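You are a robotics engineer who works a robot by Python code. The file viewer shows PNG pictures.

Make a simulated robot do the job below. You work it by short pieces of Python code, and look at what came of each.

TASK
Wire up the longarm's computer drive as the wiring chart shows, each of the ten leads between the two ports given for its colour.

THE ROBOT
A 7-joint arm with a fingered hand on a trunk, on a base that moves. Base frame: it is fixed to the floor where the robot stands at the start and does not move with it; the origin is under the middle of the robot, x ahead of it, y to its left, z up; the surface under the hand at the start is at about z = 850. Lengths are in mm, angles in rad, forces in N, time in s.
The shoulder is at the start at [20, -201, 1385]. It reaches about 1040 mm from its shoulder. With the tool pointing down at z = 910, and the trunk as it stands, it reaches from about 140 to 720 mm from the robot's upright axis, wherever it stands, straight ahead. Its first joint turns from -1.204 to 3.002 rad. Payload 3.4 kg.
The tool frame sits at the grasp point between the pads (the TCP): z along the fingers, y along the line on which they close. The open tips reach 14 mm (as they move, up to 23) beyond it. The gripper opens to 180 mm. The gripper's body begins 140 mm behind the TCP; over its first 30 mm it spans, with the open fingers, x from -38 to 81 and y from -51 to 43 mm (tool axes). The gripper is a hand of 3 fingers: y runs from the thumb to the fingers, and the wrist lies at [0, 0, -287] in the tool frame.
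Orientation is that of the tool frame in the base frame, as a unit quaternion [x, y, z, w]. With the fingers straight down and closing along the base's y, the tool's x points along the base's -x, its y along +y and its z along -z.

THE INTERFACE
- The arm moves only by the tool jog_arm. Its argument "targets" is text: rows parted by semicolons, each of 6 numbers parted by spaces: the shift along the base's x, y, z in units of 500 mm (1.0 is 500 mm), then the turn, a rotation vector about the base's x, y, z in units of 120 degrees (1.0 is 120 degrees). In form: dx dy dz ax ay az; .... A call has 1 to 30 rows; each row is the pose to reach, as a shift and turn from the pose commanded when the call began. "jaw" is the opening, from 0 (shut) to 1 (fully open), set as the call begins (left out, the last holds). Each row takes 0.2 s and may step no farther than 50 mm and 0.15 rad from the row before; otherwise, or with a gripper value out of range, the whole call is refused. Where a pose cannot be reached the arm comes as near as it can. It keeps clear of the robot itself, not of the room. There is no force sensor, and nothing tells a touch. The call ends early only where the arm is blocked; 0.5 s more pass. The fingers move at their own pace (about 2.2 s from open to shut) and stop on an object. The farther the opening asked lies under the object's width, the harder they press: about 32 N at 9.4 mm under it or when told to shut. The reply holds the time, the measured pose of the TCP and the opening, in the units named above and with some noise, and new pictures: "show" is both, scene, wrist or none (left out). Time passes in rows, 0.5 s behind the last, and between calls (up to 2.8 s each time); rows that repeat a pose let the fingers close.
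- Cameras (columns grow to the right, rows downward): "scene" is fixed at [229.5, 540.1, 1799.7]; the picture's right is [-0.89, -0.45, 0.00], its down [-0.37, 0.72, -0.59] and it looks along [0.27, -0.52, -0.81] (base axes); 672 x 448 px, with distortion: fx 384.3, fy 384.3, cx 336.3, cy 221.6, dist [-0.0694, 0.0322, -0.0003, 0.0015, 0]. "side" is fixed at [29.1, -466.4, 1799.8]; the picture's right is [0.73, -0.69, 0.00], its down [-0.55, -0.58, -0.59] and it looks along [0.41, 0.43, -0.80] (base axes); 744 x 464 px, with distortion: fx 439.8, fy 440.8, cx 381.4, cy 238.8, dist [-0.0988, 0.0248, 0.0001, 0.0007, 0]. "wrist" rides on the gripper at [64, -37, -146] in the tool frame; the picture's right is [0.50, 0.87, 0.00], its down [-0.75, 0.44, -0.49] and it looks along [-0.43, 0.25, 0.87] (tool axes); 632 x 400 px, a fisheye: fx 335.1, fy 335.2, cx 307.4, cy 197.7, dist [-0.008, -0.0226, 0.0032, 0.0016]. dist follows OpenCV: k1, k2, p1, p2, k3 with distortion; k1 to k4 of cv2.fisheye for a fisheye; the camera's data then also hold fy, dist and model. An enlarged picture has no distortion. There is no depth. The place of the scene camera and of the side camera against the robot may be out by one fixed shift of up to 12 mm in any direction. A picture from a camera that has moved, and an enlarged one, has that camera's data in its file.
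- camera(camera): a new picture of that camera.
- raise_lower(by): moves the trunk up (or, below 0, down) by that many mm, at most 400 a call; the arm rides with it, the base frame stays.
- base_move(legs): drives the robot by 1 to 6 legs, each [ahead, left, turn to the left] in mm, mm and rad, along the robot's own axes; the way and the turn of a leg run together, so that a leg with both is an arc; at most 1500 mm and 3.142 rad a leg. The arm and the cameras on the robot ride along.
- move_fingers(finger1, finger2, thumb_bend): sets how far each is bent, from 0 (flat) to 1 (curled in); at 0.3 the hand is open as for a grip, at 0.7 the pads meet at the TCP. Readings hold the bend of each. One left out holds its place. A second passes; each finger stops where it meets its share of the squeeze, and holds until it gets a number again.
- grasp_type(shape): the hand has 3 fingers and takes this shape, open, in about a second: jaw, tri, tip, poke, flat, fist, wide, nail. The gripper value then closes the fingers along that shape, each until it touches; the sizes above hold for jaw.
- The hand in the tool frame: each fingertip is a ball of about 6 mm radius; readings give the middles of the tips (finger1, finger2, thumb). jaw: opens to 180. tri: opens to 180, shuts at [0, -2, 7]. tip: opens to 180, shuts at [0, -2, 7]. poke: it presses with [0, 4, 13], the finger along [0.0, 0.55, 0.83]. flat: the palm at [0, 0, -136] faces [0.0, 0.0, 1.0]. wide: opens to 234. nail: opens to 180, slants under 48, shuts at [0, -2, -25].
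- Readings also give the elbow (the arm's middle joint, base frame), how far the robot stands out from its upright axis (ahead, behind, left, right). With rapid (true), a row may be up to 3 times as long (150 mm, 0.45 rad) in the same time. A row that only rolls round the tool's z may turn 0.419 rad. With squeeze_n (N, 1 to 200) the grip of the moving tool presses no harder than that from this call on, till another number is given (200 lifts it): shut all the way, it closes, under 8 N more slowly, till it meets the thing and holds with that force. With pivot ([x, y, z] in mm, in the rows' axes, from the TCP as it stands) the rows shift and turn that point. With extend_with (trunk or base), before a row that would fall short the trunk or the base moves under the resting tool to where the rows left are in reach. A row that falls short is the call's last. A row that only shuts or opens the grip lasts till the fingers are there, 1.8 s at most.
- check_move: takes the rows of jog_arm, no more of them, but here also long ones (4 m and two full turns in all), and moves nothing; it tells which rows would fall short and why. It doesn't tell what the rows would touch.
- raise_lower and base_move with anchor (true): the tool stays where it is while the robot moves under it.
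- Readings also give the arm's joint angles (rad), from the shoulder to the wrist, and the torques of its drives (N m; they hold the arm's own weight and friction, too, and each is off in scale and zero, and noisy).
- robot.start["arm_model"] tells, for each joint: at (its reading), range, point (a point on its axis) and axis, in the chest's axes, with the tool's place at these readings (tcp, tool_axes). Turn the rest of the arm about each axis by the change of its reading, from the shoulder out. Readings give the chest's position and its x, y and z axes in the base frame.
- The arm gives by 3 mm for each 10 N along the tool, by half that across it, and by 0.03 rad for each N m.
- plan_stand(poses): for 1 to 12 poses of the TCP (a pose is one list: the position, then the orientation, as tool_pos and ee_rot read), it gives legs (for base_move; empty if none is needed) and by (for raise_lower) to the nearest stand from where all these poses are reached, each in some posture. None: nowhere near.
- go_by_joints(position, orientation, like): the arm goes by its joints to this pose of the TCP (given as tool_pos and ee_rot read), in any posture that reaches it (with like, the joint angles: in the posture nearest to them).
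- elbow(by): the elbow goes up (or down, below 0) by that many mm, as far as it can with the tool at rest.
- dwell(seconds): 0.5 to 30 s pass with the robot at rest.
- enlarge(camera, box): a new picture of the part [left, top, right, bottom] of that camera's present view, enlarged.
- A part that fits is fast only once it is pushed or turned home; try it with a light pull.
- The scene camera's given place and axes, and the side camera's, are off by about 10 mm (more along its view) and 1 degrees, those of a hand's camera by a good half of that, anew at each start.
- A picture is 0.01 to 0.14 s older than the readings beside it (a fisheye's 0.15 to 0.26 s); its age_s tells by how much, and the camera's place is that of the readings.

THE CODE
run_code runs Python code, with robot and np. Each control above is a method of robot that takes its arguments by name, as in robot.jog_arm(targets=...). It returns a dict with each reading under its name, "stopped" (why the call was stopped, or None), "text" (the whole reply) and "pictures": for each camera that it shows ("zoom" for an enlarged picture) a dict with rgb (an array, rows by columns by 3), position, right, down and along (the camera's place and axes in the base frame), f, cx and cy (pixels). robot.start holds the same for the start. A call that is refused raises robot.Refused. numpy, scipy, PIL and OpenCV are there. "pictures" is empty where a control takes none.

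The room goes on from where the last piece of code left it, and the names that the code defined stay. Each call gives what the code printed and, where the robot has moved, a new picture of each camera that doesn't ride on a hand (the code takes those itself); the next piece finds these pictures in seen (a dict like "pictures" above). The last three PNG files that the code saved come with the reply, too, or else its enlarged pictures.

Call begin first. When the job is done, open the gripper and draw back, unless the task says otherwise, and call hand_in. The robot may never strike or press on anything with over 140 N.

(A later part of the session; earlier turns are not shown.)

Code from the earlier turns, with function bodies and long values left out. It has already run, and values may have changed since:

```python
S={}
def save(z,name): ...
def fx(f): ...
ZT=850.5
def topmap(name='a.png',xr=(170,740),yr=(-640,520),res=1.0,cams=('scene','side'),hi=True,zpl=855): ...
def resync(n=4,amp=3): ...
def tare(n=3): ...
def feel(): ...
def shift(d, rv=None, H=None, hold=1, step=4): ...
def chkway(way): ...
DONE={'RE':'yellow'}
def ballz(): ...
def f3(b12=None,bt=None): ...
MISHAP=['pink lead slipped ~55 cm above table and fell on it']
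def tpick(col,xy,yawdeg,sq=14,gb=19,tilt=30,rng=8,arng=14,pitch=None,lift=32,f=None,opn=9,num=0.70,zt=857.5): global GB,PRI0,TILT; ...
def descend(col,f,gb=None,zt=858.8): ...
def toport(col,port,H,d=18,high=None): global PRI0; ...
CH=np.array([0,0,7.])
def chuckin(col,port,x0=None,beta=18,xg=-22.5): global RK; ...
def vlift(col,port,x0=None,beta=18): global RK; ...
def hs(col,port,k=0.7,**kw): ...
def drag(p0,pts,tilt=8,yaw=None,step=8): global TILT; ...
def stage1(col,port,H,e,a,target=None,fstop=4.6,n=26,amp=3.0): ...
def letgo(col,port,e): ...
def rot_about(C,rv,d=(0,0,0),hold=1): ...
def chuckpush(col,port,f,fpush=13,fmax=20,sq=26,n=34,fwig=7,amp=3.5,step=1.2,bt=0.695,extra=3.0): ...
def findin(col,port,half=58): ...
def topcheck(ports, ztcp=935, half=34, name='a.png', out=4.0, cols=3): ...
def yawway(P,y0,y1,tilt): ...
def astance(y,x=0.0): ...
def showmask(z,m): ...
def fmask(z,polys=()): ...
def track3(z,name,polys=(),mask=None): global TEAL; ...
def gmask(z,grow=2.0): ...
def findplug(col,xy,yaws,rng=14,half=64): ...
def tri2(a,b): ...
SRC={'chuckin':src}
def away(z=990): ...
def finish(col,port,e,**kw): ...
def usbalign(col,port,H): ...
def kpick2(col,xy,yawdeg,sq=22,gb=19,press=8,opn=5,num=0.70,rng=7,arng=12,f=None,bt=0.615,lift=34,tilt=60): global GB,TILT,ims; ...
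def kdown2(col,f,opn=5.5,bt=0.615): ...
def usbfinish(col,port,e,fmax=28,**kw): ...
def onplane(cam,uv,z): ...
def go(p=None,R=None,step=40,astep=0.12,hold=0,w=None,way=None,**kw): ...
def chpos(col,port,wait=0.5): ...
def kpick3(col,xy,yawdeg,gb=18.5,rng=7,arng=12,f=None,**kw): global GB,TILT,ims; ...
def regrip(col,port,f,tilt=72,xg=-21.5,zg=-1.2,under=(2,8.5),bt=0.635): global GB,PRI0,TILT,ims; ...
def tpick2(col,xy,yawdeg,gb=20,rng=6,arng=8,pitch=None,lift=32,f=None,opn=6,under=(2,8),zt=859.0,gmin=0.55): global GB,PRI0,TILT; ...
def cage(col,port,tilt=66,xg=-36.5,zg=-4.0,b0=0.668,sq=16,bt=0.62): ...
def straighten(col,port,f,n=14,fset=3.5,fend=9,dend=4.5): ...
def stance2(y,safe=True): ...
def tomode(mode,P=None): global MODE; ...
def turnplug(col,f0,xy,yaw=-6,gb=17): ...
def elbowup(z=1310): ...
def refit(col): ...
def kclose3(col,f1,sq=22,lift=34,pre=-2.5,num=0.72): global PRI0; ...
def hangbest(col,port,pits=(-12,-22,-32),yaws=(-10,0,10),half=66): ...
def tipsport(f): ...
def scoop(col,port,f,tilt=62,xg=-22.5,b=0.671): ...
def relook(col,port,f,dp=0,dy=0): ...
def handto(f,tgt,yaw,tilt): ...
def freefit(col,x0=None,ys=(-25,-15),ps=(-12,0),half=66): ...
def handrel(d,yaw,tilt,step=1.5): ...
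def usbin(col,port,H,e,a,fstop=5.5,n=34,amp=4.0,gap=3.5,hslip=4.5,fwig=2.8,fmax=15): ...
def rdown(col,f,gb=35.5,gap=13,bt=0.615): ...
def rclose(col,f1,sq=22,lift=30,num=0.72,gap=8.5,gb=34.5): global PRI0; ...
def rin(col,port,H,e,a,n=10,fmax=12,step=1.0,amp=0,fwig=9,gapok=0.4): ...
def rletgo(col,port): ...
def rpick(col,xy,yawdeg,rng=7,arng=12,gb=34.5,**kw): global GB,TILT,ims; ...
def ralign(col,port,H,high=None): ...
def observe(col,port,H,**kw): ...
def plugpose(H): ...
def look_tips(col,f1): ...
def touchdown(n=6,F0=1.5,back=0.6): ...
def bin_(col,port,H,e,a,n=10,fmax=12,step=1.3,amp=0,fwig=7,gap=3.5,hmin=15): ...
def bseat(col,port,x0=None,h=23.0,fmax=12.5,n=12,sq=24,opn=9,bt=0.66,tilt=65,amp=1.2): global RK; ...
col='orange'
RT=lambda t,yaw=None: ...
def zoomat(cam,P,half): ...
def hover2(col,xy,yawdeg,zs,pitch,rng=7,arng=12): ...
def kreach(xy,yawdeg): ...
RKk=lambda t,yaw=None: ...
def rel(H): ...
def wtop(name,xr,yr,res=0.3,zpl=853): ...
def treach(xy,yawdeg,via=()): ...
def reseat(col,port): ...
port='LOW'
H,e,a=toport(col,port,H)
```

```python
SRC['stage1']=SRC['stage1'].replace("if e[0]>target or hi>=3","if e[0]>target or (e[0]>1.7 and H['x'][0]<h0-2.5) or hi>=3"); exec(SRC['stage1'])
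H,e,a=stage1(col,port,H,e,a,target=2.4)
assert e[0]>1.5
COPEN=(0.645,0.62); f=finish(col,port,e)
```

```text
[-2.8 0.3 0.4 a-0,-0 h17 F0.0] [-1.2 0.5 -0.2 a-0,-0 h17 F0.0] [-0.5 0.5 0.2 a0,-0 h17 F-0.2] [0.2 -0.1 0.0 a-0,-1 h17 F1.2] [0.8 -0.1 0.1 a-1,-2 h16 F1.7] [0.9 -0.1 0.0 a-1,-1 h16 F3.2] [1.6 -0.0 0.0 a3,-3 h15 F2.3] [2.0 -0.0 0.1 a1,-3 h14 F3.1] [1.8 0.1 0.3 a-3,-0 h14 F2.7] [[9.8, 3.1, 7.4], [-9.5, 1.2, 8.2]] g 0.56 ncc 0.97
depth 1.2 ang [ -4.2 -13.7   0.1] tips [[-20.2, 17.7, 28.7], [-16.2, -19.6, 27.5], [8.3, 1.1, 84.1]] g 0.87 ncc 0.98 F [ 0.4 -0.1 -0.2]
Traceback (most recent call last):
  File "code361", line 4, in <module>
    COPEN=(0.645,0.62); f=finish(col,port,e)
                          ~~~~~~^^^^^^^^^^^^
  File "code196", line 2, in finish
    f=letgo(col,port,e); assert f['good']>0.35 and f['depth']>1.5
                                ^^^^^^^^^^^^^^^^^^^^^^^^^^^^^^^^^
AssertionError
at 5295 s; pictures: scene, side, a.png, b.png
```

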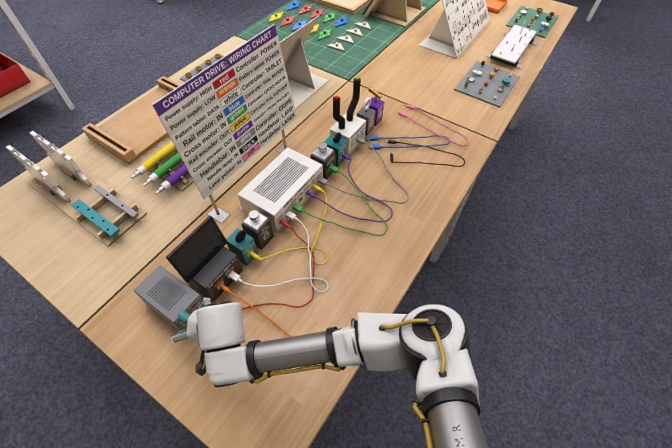

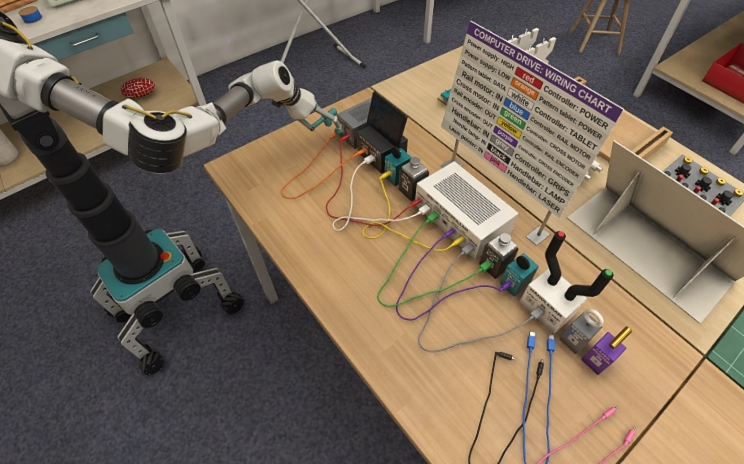

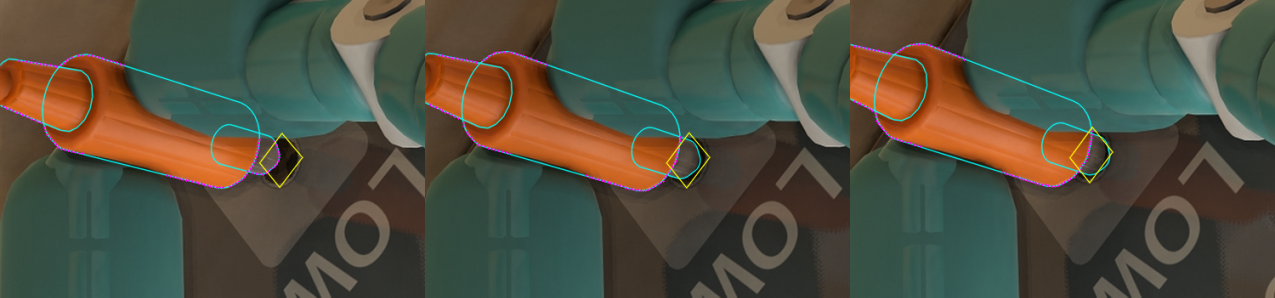

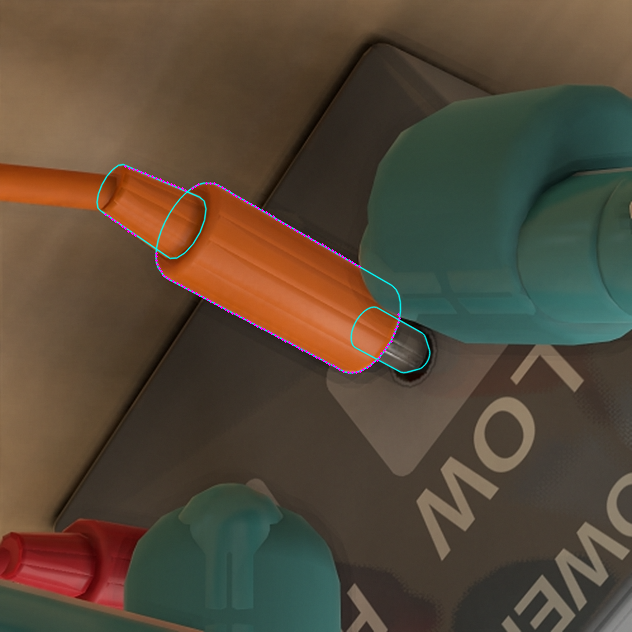

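```python
f=chuckin(col,port); save(f['im'],'c.png'); assert f['good']>0.35 and f['depth']>0.3 and abs(f['tips'][:2,1].mean())<2.5
f=chuckpush(col,port,f,n=40)
```

```text
depth 2.6 ang [ -6.5 -21.6  -0.5] tips [[-46.0, -21.0, 15.6], [-49.8, 15.3, 18.1], [-26.7, -2.0, 43.5]] g 0.79 ncc 0.97 F [-6.4 -5.5  0.1]
depth 1.5 ang [ -3.  -15.9  -0.4] tips [[-41.9, -15.8, -11.5], [-43.8, 20.6, -10.2], [-24.3, 2.8, 17.8]] g 0.80 ncc 0.97 F [-4.8 -5.4 -0.4]
depth 1.6 ang [ -3.3 -16.2  -0.3] tips [[-26.7, -19.5, -8.2], [-28.7, 16.9, -6.9], [-9.0, -0.9, 21.0]] g 0.92 ncc 0.95 F [-5.5 -5.6  0.2]
depth 1.6 ang [ -3.2 -16.1  -0.3] tips [[-26.7, -18.9, -8.3], [-28.7, 17.5, -7.1], [-9.1, -0.2, 20.9]] g 0.92 ncc 0.96 F [-5.1 -5.5 -0.1]
grip [[9.0, 5.9, 6.4], [-8.4, 5.8, 6.5], [-0.5, -10.1, 7.9]] [ 0.4 -0.1 -3.2]
POP
gap0 7.7  [-0.1 1.0 -6.1|-0,-3]
[[9.0, 5.9, 6.4], [-8.4, 5.8, 6.5], [-0.5, -10.1, 7.9]]
depth 3.6 ang [-4.6 10.  -0. ] tips [[-36.2, -20.7, -19.4], [-38.4, 14.0, -20.3], [-32.7, -1.2, 14.7]] g 0.11 ncc 0.98 F [-0.6  0.5  0.2]
GAP 5.7
at 5327 s; pictures: scene, side, c.png, a.png
```

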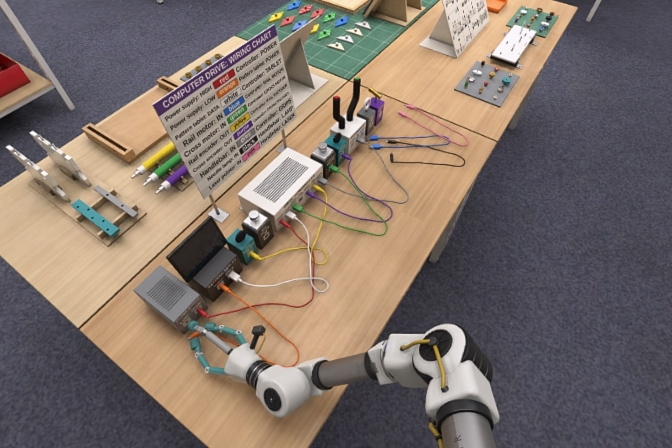

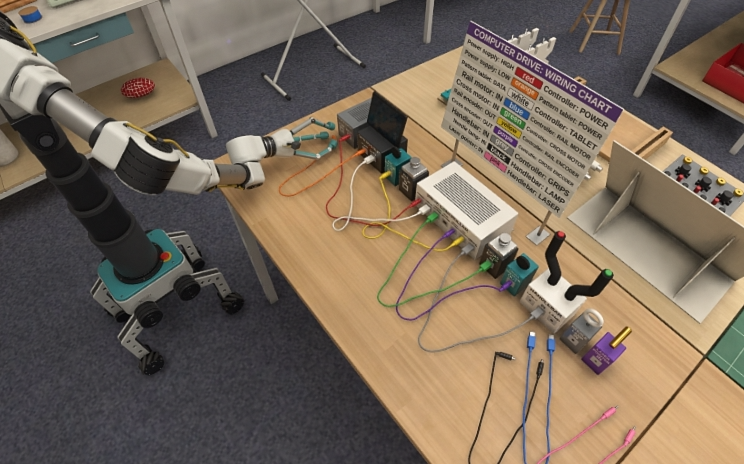

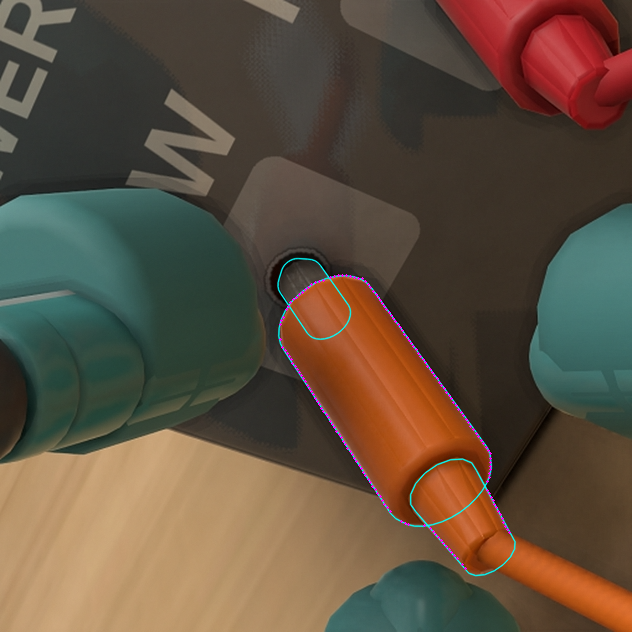

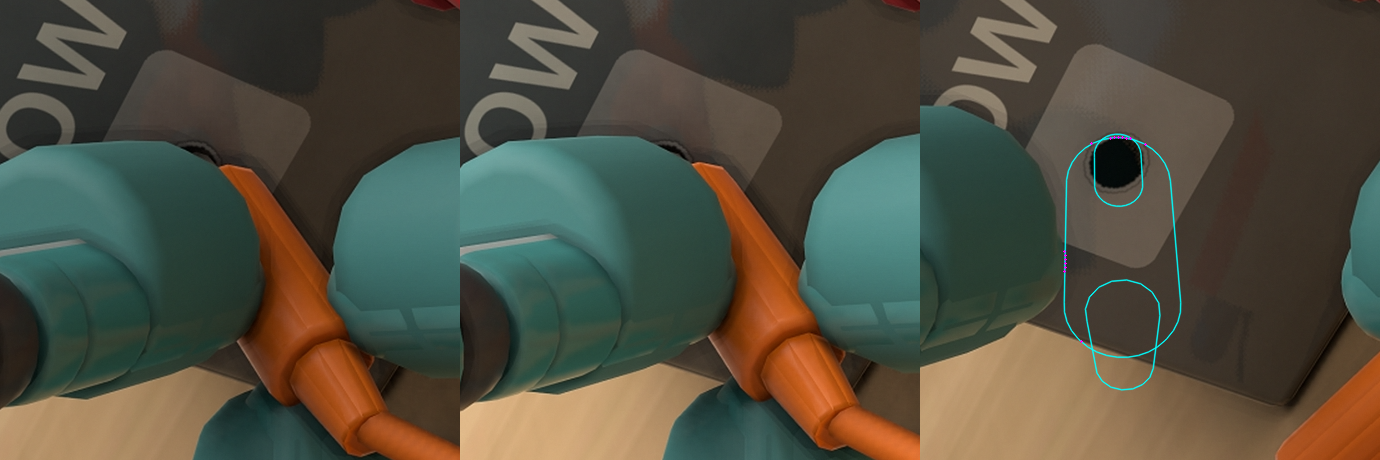

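```python
MISHAP.append('orange plug dropped ~4 cm from the mouth of LOW (my slip check opened the fingers)')
SRC['chuckpush']=SRC['chuckpush'].replace("abs(m[2])>4.5 or","abs(m[2])>max(4.5,abs(m0[2])+1.5) or").replace("corr=np.clip(0.5*(want-m[1:]),-1,1)","corr=np.clip(0.5*(want-m[1:]),-1.3,1.3)"); exec(SRC['chuckpush'])
shift([-20,0,30],step=10); go(S['p']+[-30,0,70]); tomode('T'); elbowup()
topmap('b.png',(560,760),(300,520),0.35,cams=('scene','side'))
```

```text
at 5339 s; pictures: scene, side, b.png
```

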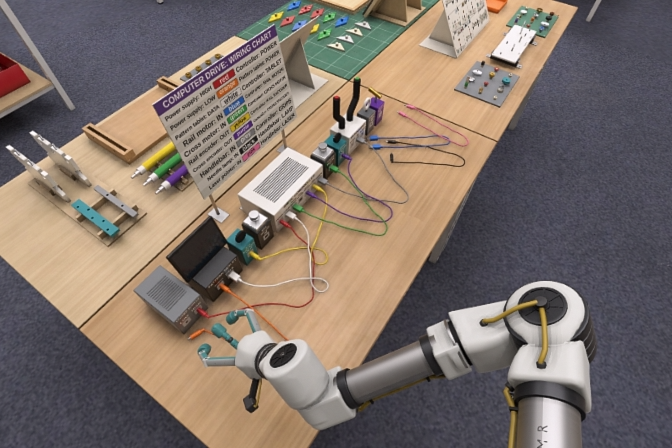

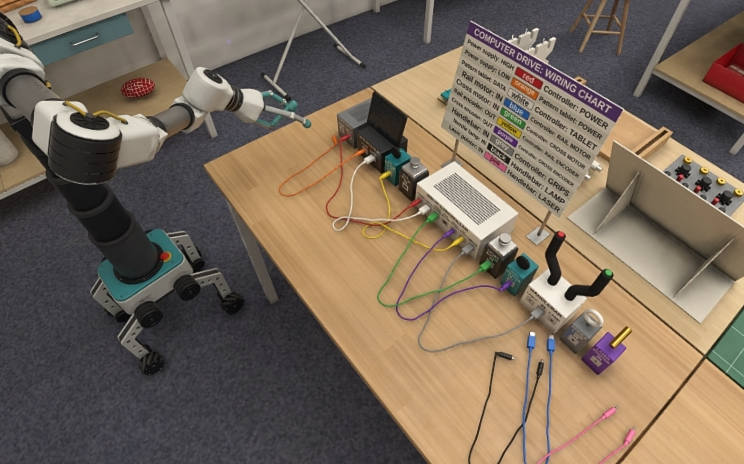

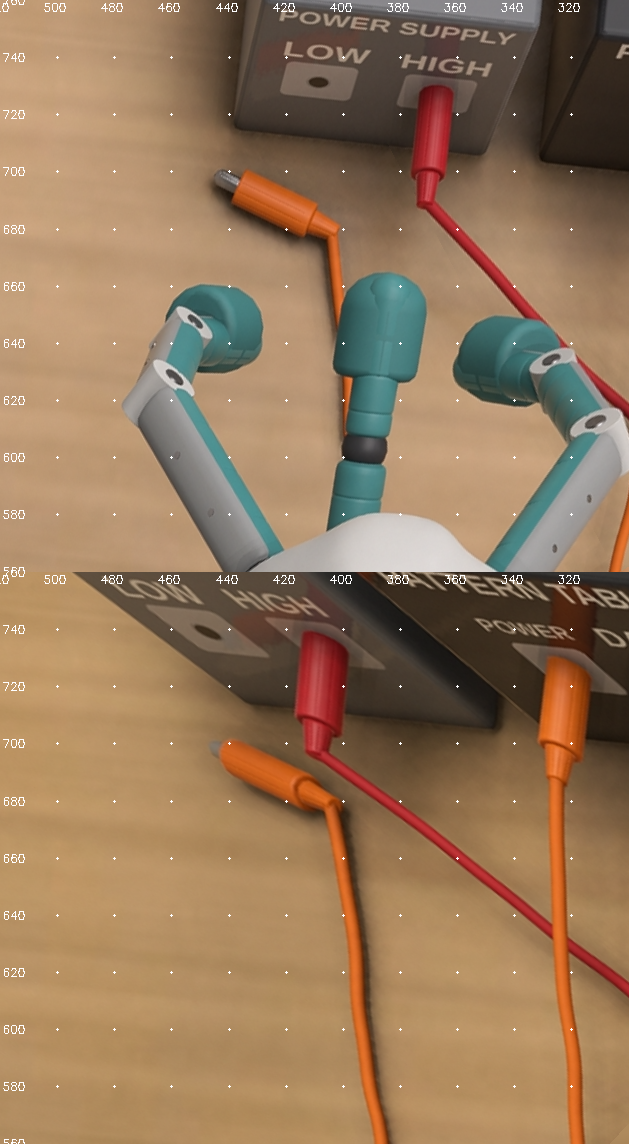

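```python
def corddrag(p0,yawdeg,vec,show=True):
    R=RT(8,yawdeg); m=R.apply([0,3.7,7.]); p0=np.array(p0,float); vec=np.array(vec,float); way=[(np.r_[p0,950.]-m,R),(np.r_[p0,857.]-m,R),(np.r_[p0+vec,857.]-m,R)]
    t=chkway(way); assert t.startswith('every'),t
    go(way=way[:1]); f3(0.703); go(np.r_[p0,ZT+16]-m,step=15,hold=1); resync(); tare(2); go(np.r_[p0,ZT+11]-m,step=4,hold=1); s=''
    for i in range(9):
        go(S['p']+[0,0,-0.8],hold=1); F=feel(); s+=' %.1f'%F[2]
        if F[2]<-3.5: break
    print(s,ballz()-ZT); n=int(np.ceil(np.linalg.norm(vec)/20))
    for k in range(n):
        go(S['p']+np.r_[vec/n,0],step=5,hold=1); F=feel(); print('%.1f'%F[2],end=' ')
        if F[2]>-2: go(S['p']+[0,0,-0.6],hold=1)
        if F[2]<-7: go(S['p']+[0,0,0.8],hold=1)
    go(S['p']+[0,0,70],step=12,hold=1); f3(0.55)
corddrag((580,391),6,(-95,8))
topmap('b.png',(400,760),(260,560),0.5,cams=('side',))
```

```text
-0.7 0.1 -1.2 -3.2 -3.0 -4.8 [5.96 6.28]
-2.6 -3.9 -5.5 -5.8 -4.4
at 5363 s; pictures: scene, side, b.png
```

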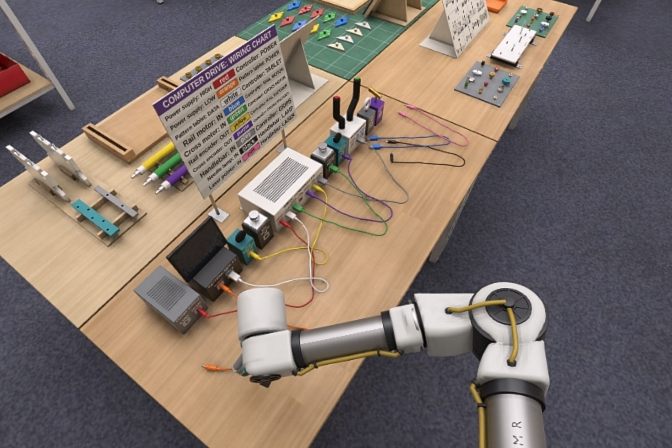

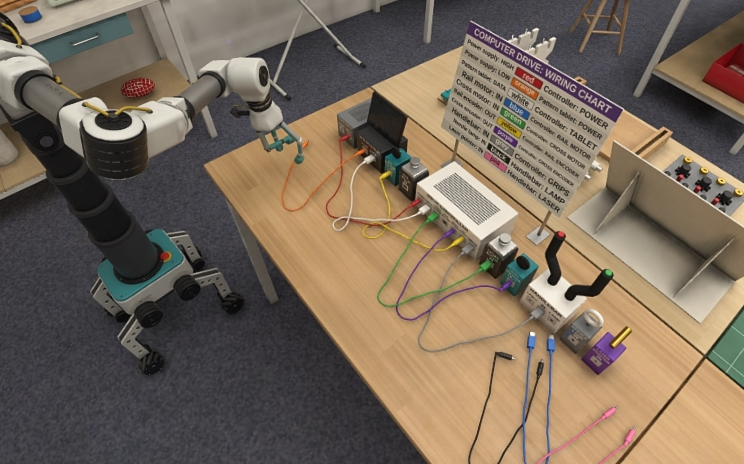

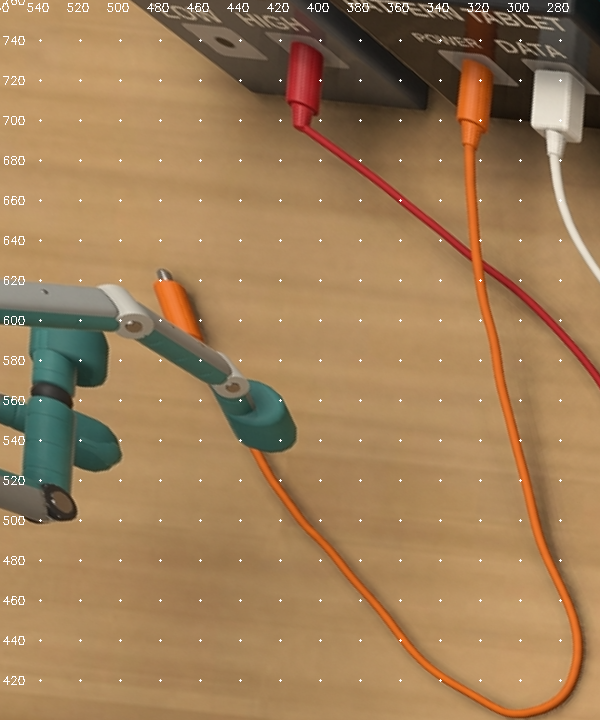

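```python
SRC['stage1']=SRC['stage1'].replace("(e[0]>1.7 and H['x'][0]<h0-2.5)","(e[0]>2.0 and H['x'][0]<h0-4.5)"); exec(SRC['stage1'])
H=tpick(col,(618,475),25,zt=858.3,gb=22,rng=9,arng=14,sq=16)
H,e,a=toport(col,port,H); save(H['im'],'c.png')
assert np.hypot(e[1],e[2])<1.2 and H['good']>0.35
H,e,a=stage1(col,port,H,e,a,target=2.5)
```

```text
hover [615.09 483.76 856.46] ypr [19.87 -0.06  0.01] good 0.75 rms 0.58 sync [-0.8  -0.7   0.12] elbow [126.9, 295.2, 1260.4]
zerr [-0.5 -0.4 -0.3]
down [612.53 483.93 856.46] ypr [19.78 -0.07 -0.02] good 0.87 rms 0.40 [[-19.2, 16.6, 4.5], [-19.1, -17.1, 4.3]] [-0.   0.3 -0.5]
closed [[9.6, 3.7, 9.0], [-9.8, 4.1, 9.3]] [-1.8  0.3 -2.7]
held [18.22  0.88 -5.06] ypr [ 2.18 -0.11 -0.  ] good 0.53 rms 0.46 [ 0.2 -5.1] [[9.6, 3.7, 9.0], [-9.8, 4.1, 9.3]] [0.68, 0.68]
e [-16.8   -0.22  -0.45] ang [ 0.3 -0.7 -0.2] hand 18.5 [-0.  -5.6] [ 2.4 -0.7] g 0.56 ncc 0.97 F [-0.2  0.1  0.3]
e [-10.02   0.63   0.36] ang [ 0.6 -1.1 -0.2] hand 18.5 [-0.  -5.6] [ 2.7 -1.1] g 0.55 ncc 0.96 F [-0.3 -0.   0.5]
e [-4.96 -0.04 -0.01] ang [-0.1 -0.2  0.2] hand 18.5 [-0.1 -5.6] [ 2.6 -1.2] g 0.52 ncc 0.96 F [0.1 0.  0. ]
e [-3.54  0.46  0.24] ang [-0.2  0.1  0.1] hand 18.5 [-0.  -5.6] [ 2.4 -0.8] g 0.54 ncc 0.97 F [-0.3 -0.   0.4]
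 [-2.1 -0.1 -0.2 a-0,0 h19 F-0.5] [-1.3 -0.2 0.1 a-0,0 h19 F-0.3] [-0.1 -0.1 0.0 a0,-1 h19 F-0.2] [0.7 -0.1 -0.1 a-0,0 h18 F0.2] [1.0 -0.1 -0.2 a0,0 h18 F0.9] [1.4 -0.1 -0.1 a-0,-1 h17 F1.1] [1.4 -0.1 -0.1 a-0,0 h17 F1.2] [2.0 -0.1 -0.1 a1,-1 h16 F2.1] [2.6 -0.2 -0.2 a-0,-2 h15 F3.1] [[9.0, 0.8, 7.9], [-9.6, 1.0, 7.6]] g 0.42 ncc 0.96
at 5407 s; pictures: scene, side, c.png, a.png
```

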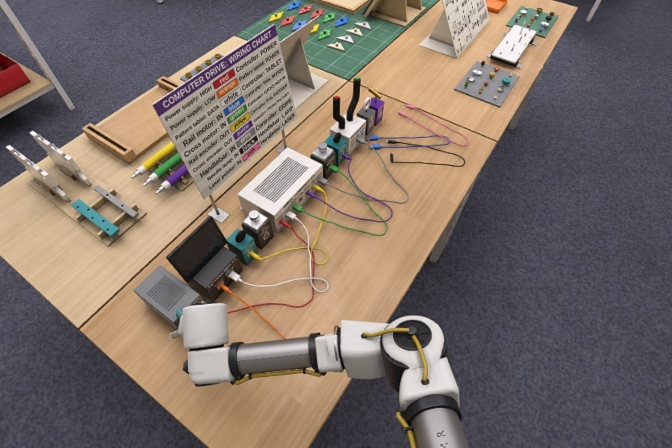

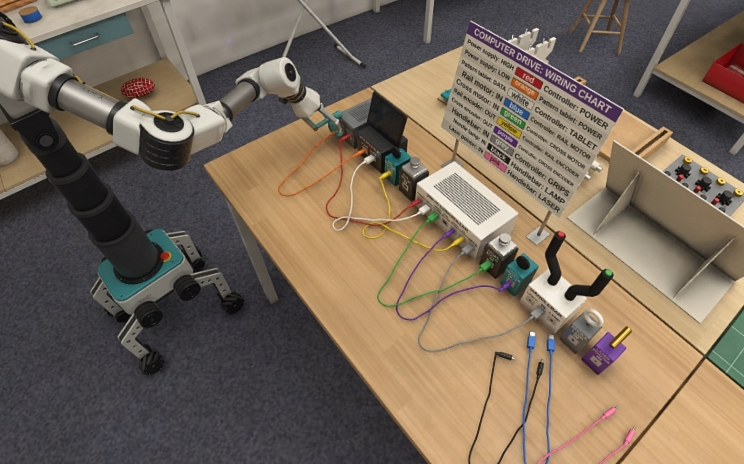

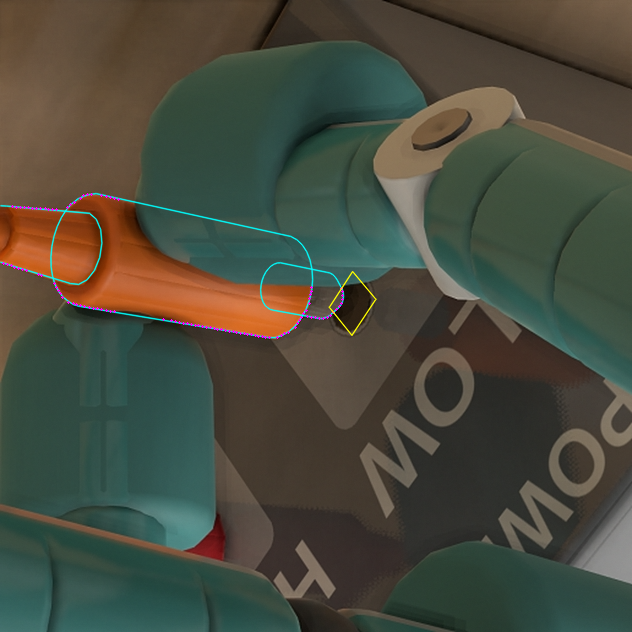

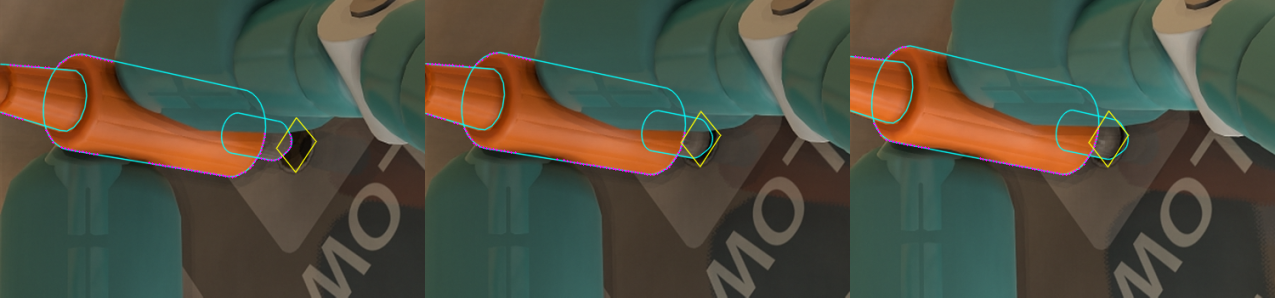

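```python
def finish(col,port,e,**kw):
    f=letgo(col,port,e); assert f['good']>0.35 and f['depth']>0.8
    f=chuckin(col,port); save(f['im'],'c.png'); assert f['good']>0.35 and f['depth']>0.5 and abs(f['tips'][:2,1].mean())<2.5
    return chuckpush(col,port,f,n=40,**kw)
f=finish(col,port,e,extra=1.6)
```

```text
depth 1.7 ang [  6.3 -20.7  -0.4] tips [[-14.0, 21.9, 30.4], [-18.3, -15.9, 32.7], [18.7, 0.7, 82.5]] g 0.80 ncc 0.98 F [ 0.4 -0.1 -0.3]
depth 1.3 ang [  5.  -18.2  -0.8] tips [[-51.0, -17.1, 7.2], [-49.2, 18.0, 6.8], [-30.2, -0.9, 35.1]] g 0.97 ncc 0.97 F [-7.8 -6.4  0.4]
depth 1.4 ang [  4.9 -18.3  -1.2] tips [[-45.0, -16.1, -6.2], [-43.3, 18.9, -6.3], [-24.1, -0.3, 21.8]] g 0.76 ncc 0.97 F [-7.3 -6.4  0.2]
depth 1.7 ang [  4.8 -18.7  -3. ] tips [[-29.6, -17.6, -8.8], [-28.0, 17.5, -7.9], [-8.5, -2.5, 19.4]] g 0.84 ncc 0.93 F [-5.8 -5.9 -0.3]
depth 1.7 ang [  4.7 -19.   -2.4] tips [[-29.6, -17.2, -8.6], [-28.0, 17.9, -7.9], [-8.4, -1.8, 19.5]] g 0.80 ncc 0.93 F [-5.  -5.8 -0.5]
grip [[9.2, 6.1, 5.8], [-10.2, 6.4, 6.4], [-0.2, -9.7, 8.2]] [ 0.7 -0.5 -3.1]
POP
gap0 7.6  [-0.0 -1.9 -8.0|1,-3] [-0.1 -1.1 -8.0|2,-2] [0.3 -0.7 -7.6|5,-2] [0.6 -0.0 -6.5|5,-1] [1.1 0.4 -6.1|6,-0] [2.1 0.4 -5.1|8,-0] [2.7 -0.9 -4.5|10,-2] [8.9 0.7 4.7|-0,1]
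[[4.8, -2.9, 3.1], [-3.3, -0.6, 2.5], [-0.2, -10.1, 7.3]]
depth 3.5 ang [-1.4 -9.2  0. ] tips [[-29.8, -17.9, 2.3], [-30.5, 16.8, 3.2], [-14.8, -0.6, 32.4]] g 0.11 ncc 0.93 F [-0.5  0.1  0.2]
GAP 5.7
at 5452 s; pictures: scene, side, b.png, c.png, a.png
```

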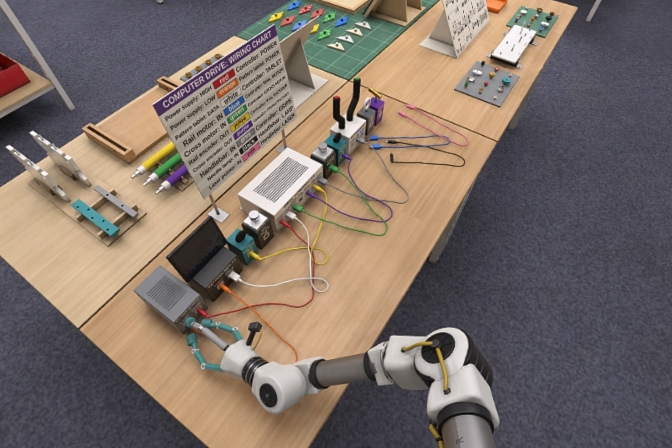

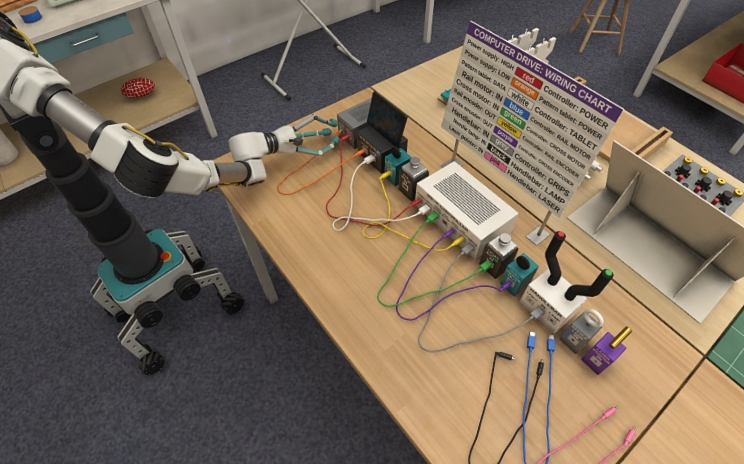

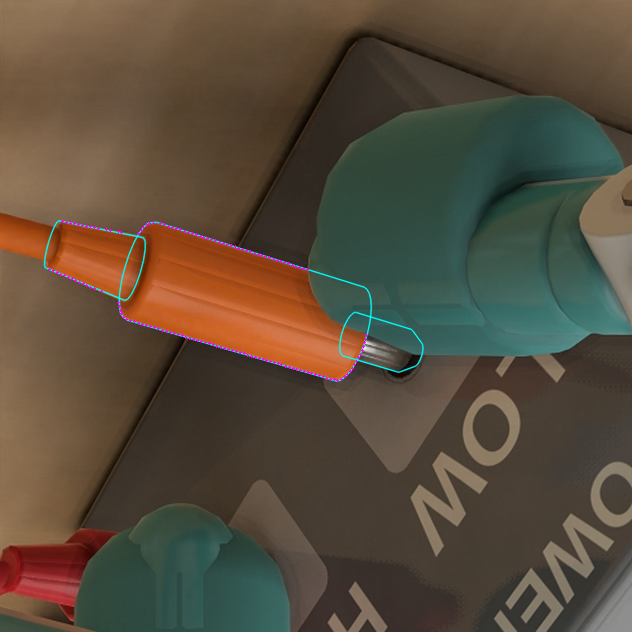

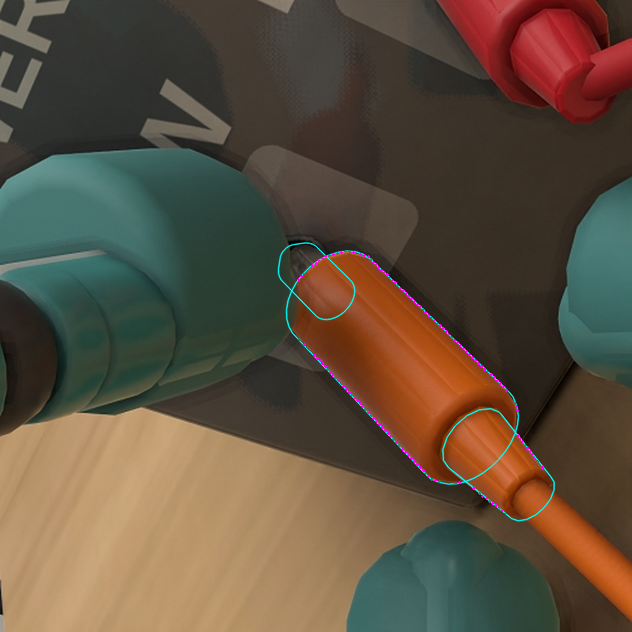

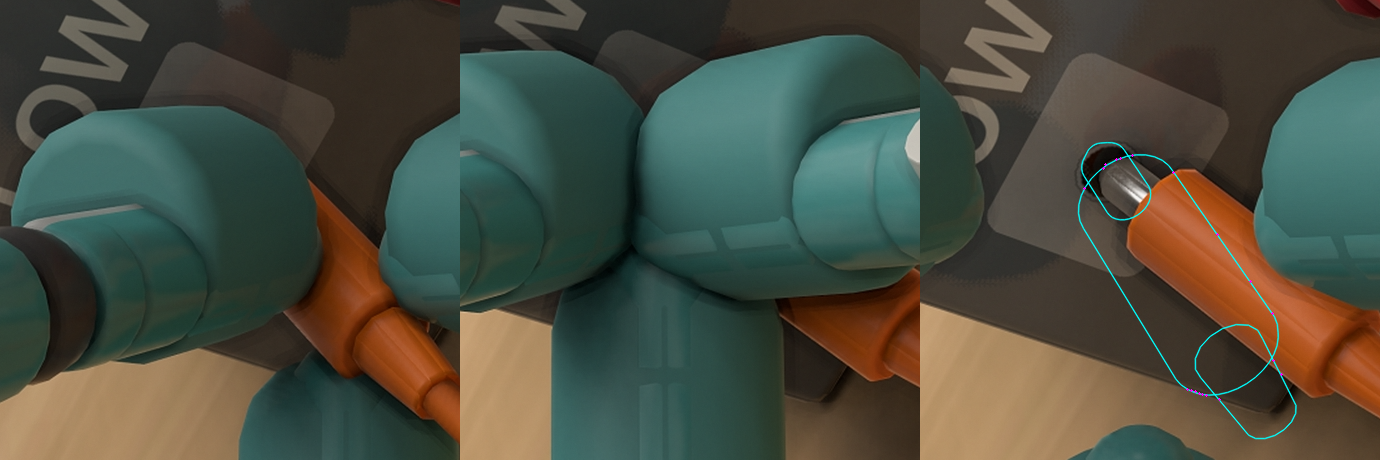

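```python
f=hangbest(col,port,pits=(-22,-32,-42),yaws=(0,10,20,30)); save(f['im'],'a.png'); print(f['x'],S['last']['elbow'])
print(CH)
```

```text
tip [ 0.2  0.  -0. ] ang [  5.1 -30.9  -0.2] tips [[-24.6, -13.7, 16.2], [-21.5, 20.8, 15.4], [2.1, 2.2, 37.7]] g 0.83
[-7.7  -0.7  -4.79  0.09 -0.54 -0.  ] [130.9, 323.0, 1193.8]
[0. 0. 7.]
at 5452 s; pictures: scene, side, a.png
```

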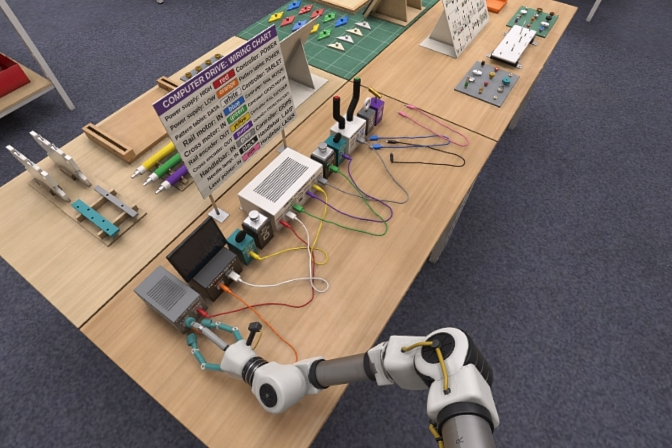

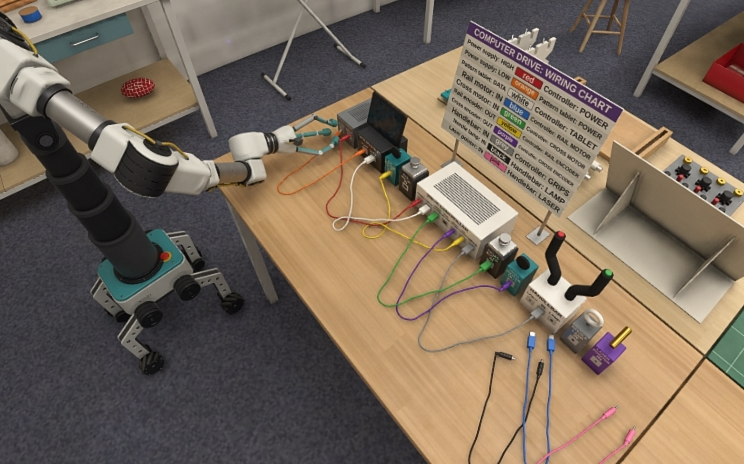

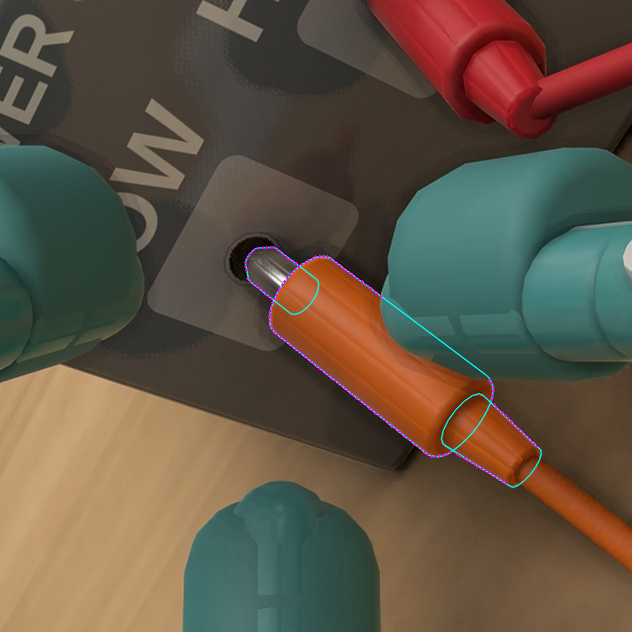

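```python
s=SRC['chuckpush']
s=s.replace("dx=0.0 if i==0 else float(np.clip((lim-F[0])*0.45,-0.6,step)); corr=np.clip(0.5*(want-m[1:]),-1.3,1.3)",
 "low=m[2]<-2.2 and k==0 and m[0]-m0[0]<3.5; dx=0.0 if i==0 else float(np.clip(((2.5 if low else lim)-F[0])*0.45,-0.6,0.7 if low else step)); corr=np.clip(0.5*(want-m[1:]),-1.3,1.7 if low else 1.0)")
assert 'low=' in s; SRC['chuckpush']=s; exec(s)
shift([-20,0,30],step=10); go(S['p']+[-30,0,70]); tomode('T'); elbowup()
topmap('b.png',(460,760),(280,520),0.4,cams=('side',))
```

```text
at 5464 s; pictures: scene, side, b.png
```

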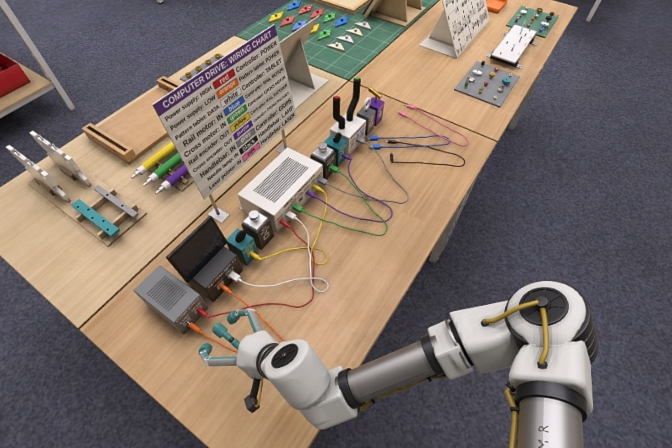

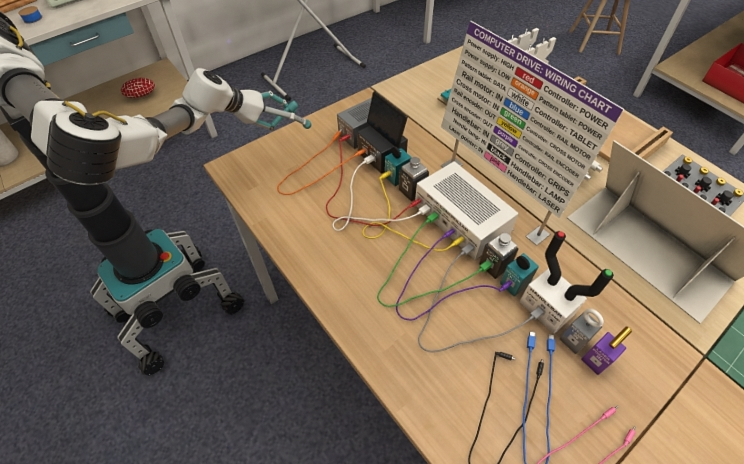

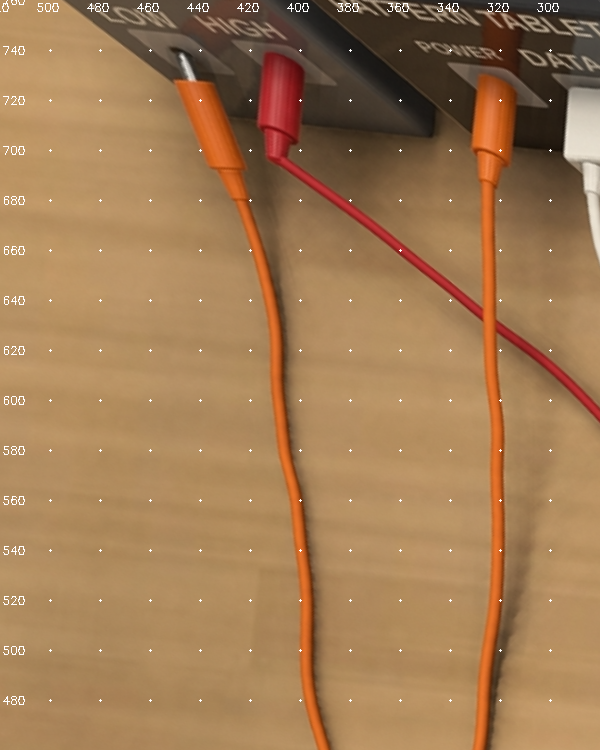

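```python
corddrag((570,404),4,(-85,8))
GB=22; TILT=np.radians(30)
topmap('b.png',(460,760),(300,560),0.5,cams=('side',))
```

```text
0.0 -2.2 -3.4 -4.1 [7.91 6.93]
-2.3 -3.4 -4.7 -5.3 -5.5
at 5485 s; pictures: scene, side, b.png
```

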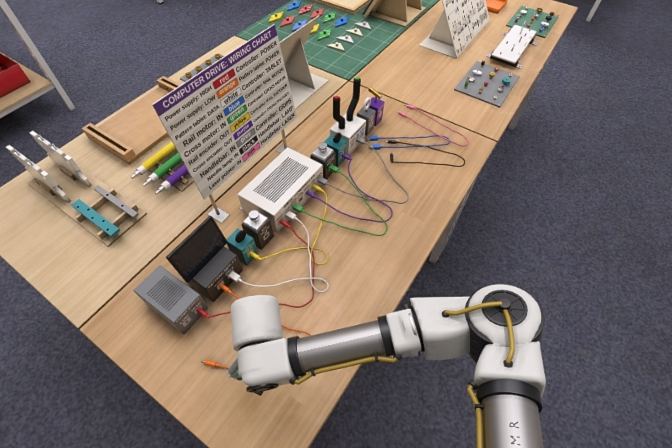

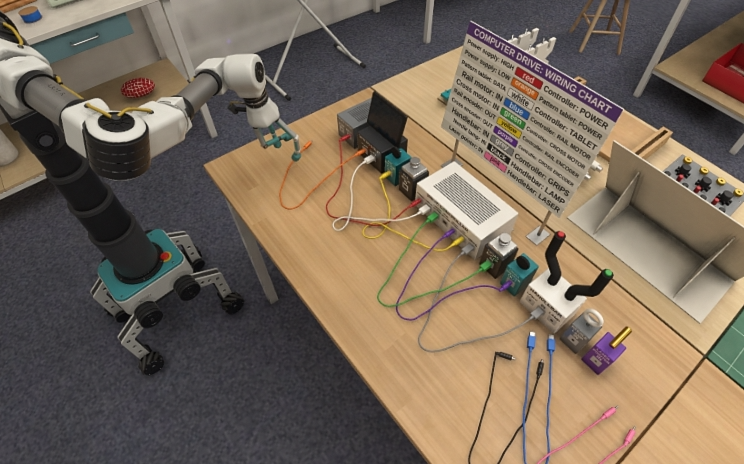

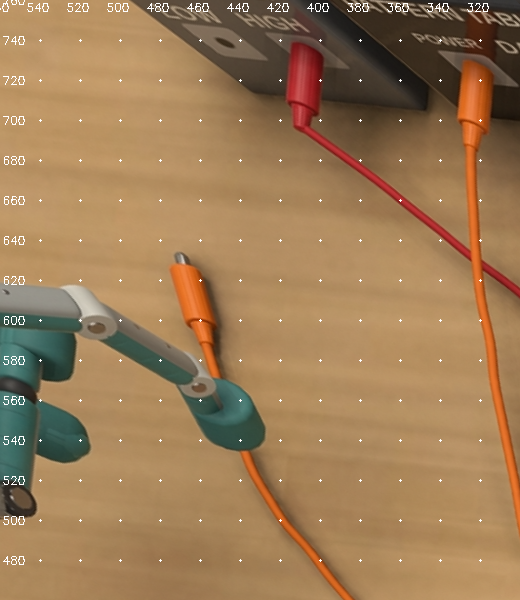

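```python
SRC['stage1']=SRC['stage1'].replace("(e[0]>2.0 and H['x'][0]<h0-4.5)","(e[0]>2.4 and H['x'][0]<h0-6)"); exec(SRC['stage1'])
H=tpick(col,(624,470),18,zt=858.0,gb=22,rng=9,arng=14,sq=14)
H,e,a=toport(col,port,H); save(H['im'],'c.png')
assert np.hypot(e[1],e[2])<1.2 and H['good']>0.35
H,e,a=stage1(col,port,H,e,a,target=3.2)
```

```text
hover [615.53 479.89 856.45] ypr [ 8.83 -0.    0.  ] good 0.11 rms 0.39 sync [ 0.65 -0.6   0.56] elbow [126.0, 297.2, 1250.7]
Traceback (most recent call last):
  File "code370", line 2, in <module>
    H=tpick(col,(624,470),18,zt=858.0,gb=22,rng=9,arng=14,sq=14)
  File "code139", line 5, in tpick
    if f['good']<0.6: mosaic([f['im'],f['full']],'a.png'); raise Exception('poor fit')
                                                           ^^^^^^^^^^^^^^^^^^^^^^^^^^^
Exception: poor fit
at 5494 s; pictures: scene, side, a.png
```

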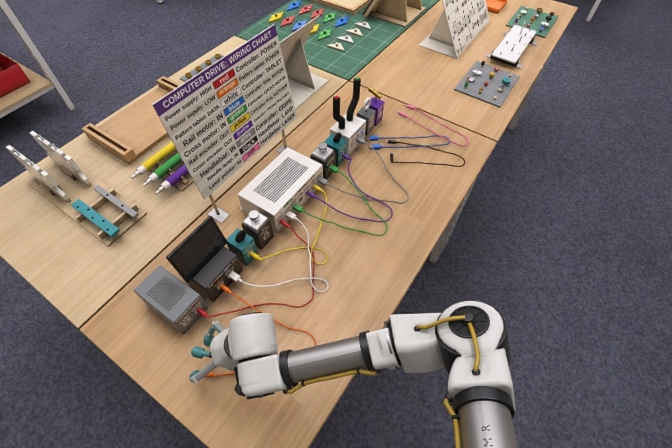

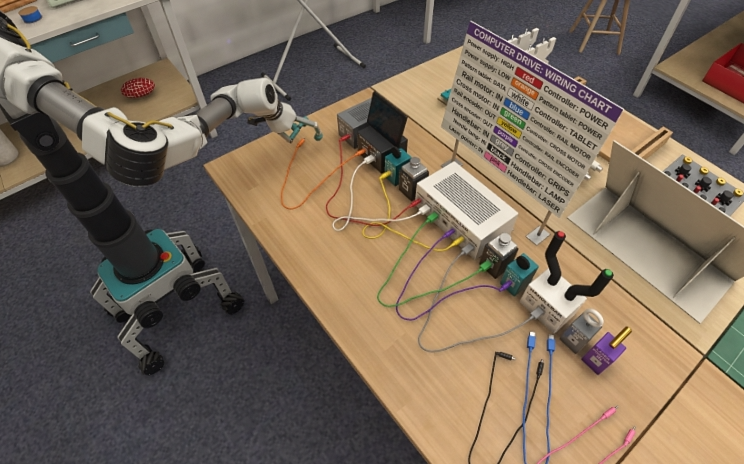

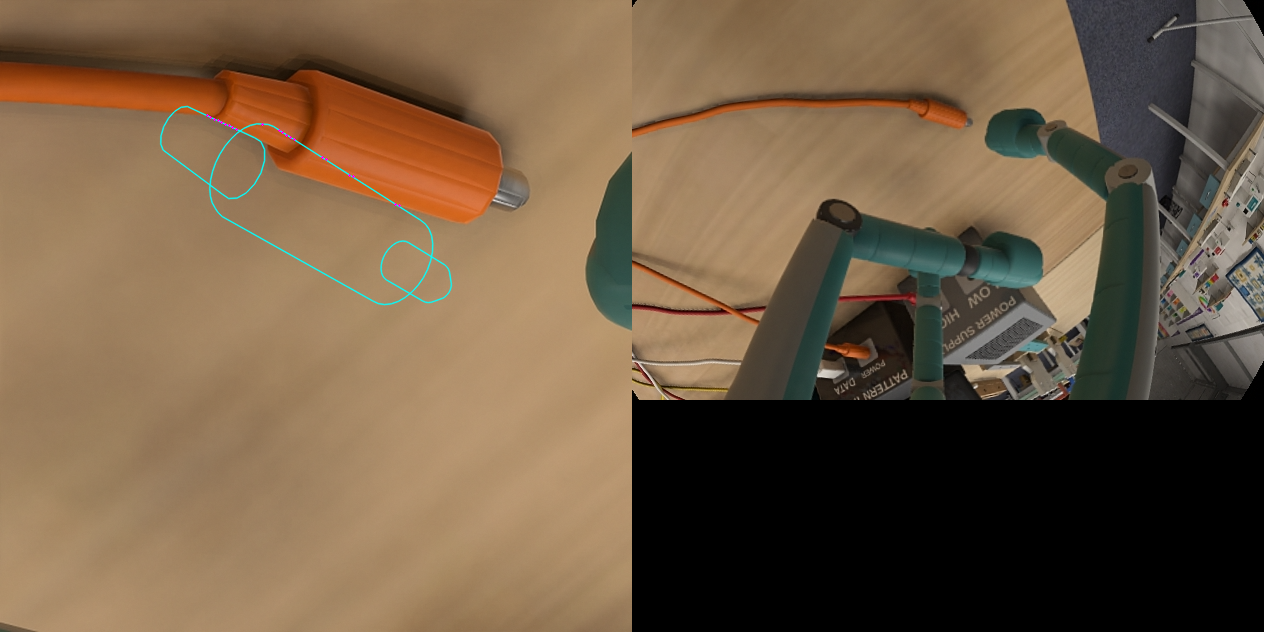

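```python
f=findplug(col,(612,497),(10,30),rng=12); print(fx(f)); assert f['good']>0.6
H=tpick(col,f['o'][:2],np.degrees(f['x'][3]),zt=858.0,gb=22,rng=6,arng=8,sq=14)
H,e,a=toport(col,port,H); save(H['im'],'c.png')
assert np.hypot(e[1],e[2])<1.2 and H['good']>0.35
H,e,a=stage1(col,port,H,e,a,target=3.2)
```

```text
[614.19 493.84 856.44] ypr [21.18  0.07 -0.01] good 0.94 rms 0.40
hover [613.03 492.99 856.45] ypr [21.15  0.01  0.01] good 0.51 rms 0.43 sync [ 0.16  0.21 -0.52] elbow [125.9, 296.7, 1248.2]
Traceback (most recent call last):
  File "code371", line 2, in <module>
    H=tpick(col,f['o'][:2],np.degrees(f['x'][3]),zt=858.0,gb=22,rng=6,arng=8,sq=14)
  File "code139", line 5, in tpick
    if f['good']<0.6: mosaic([f['im'],f['full']],'a.png'); raise Exception('poor fit')
                                                           ^^^^^^^^^^^^^^^^^^^^^^^^^^^
Exception: poor fit
at 5501 s; pictures: scene, side, a.png
```

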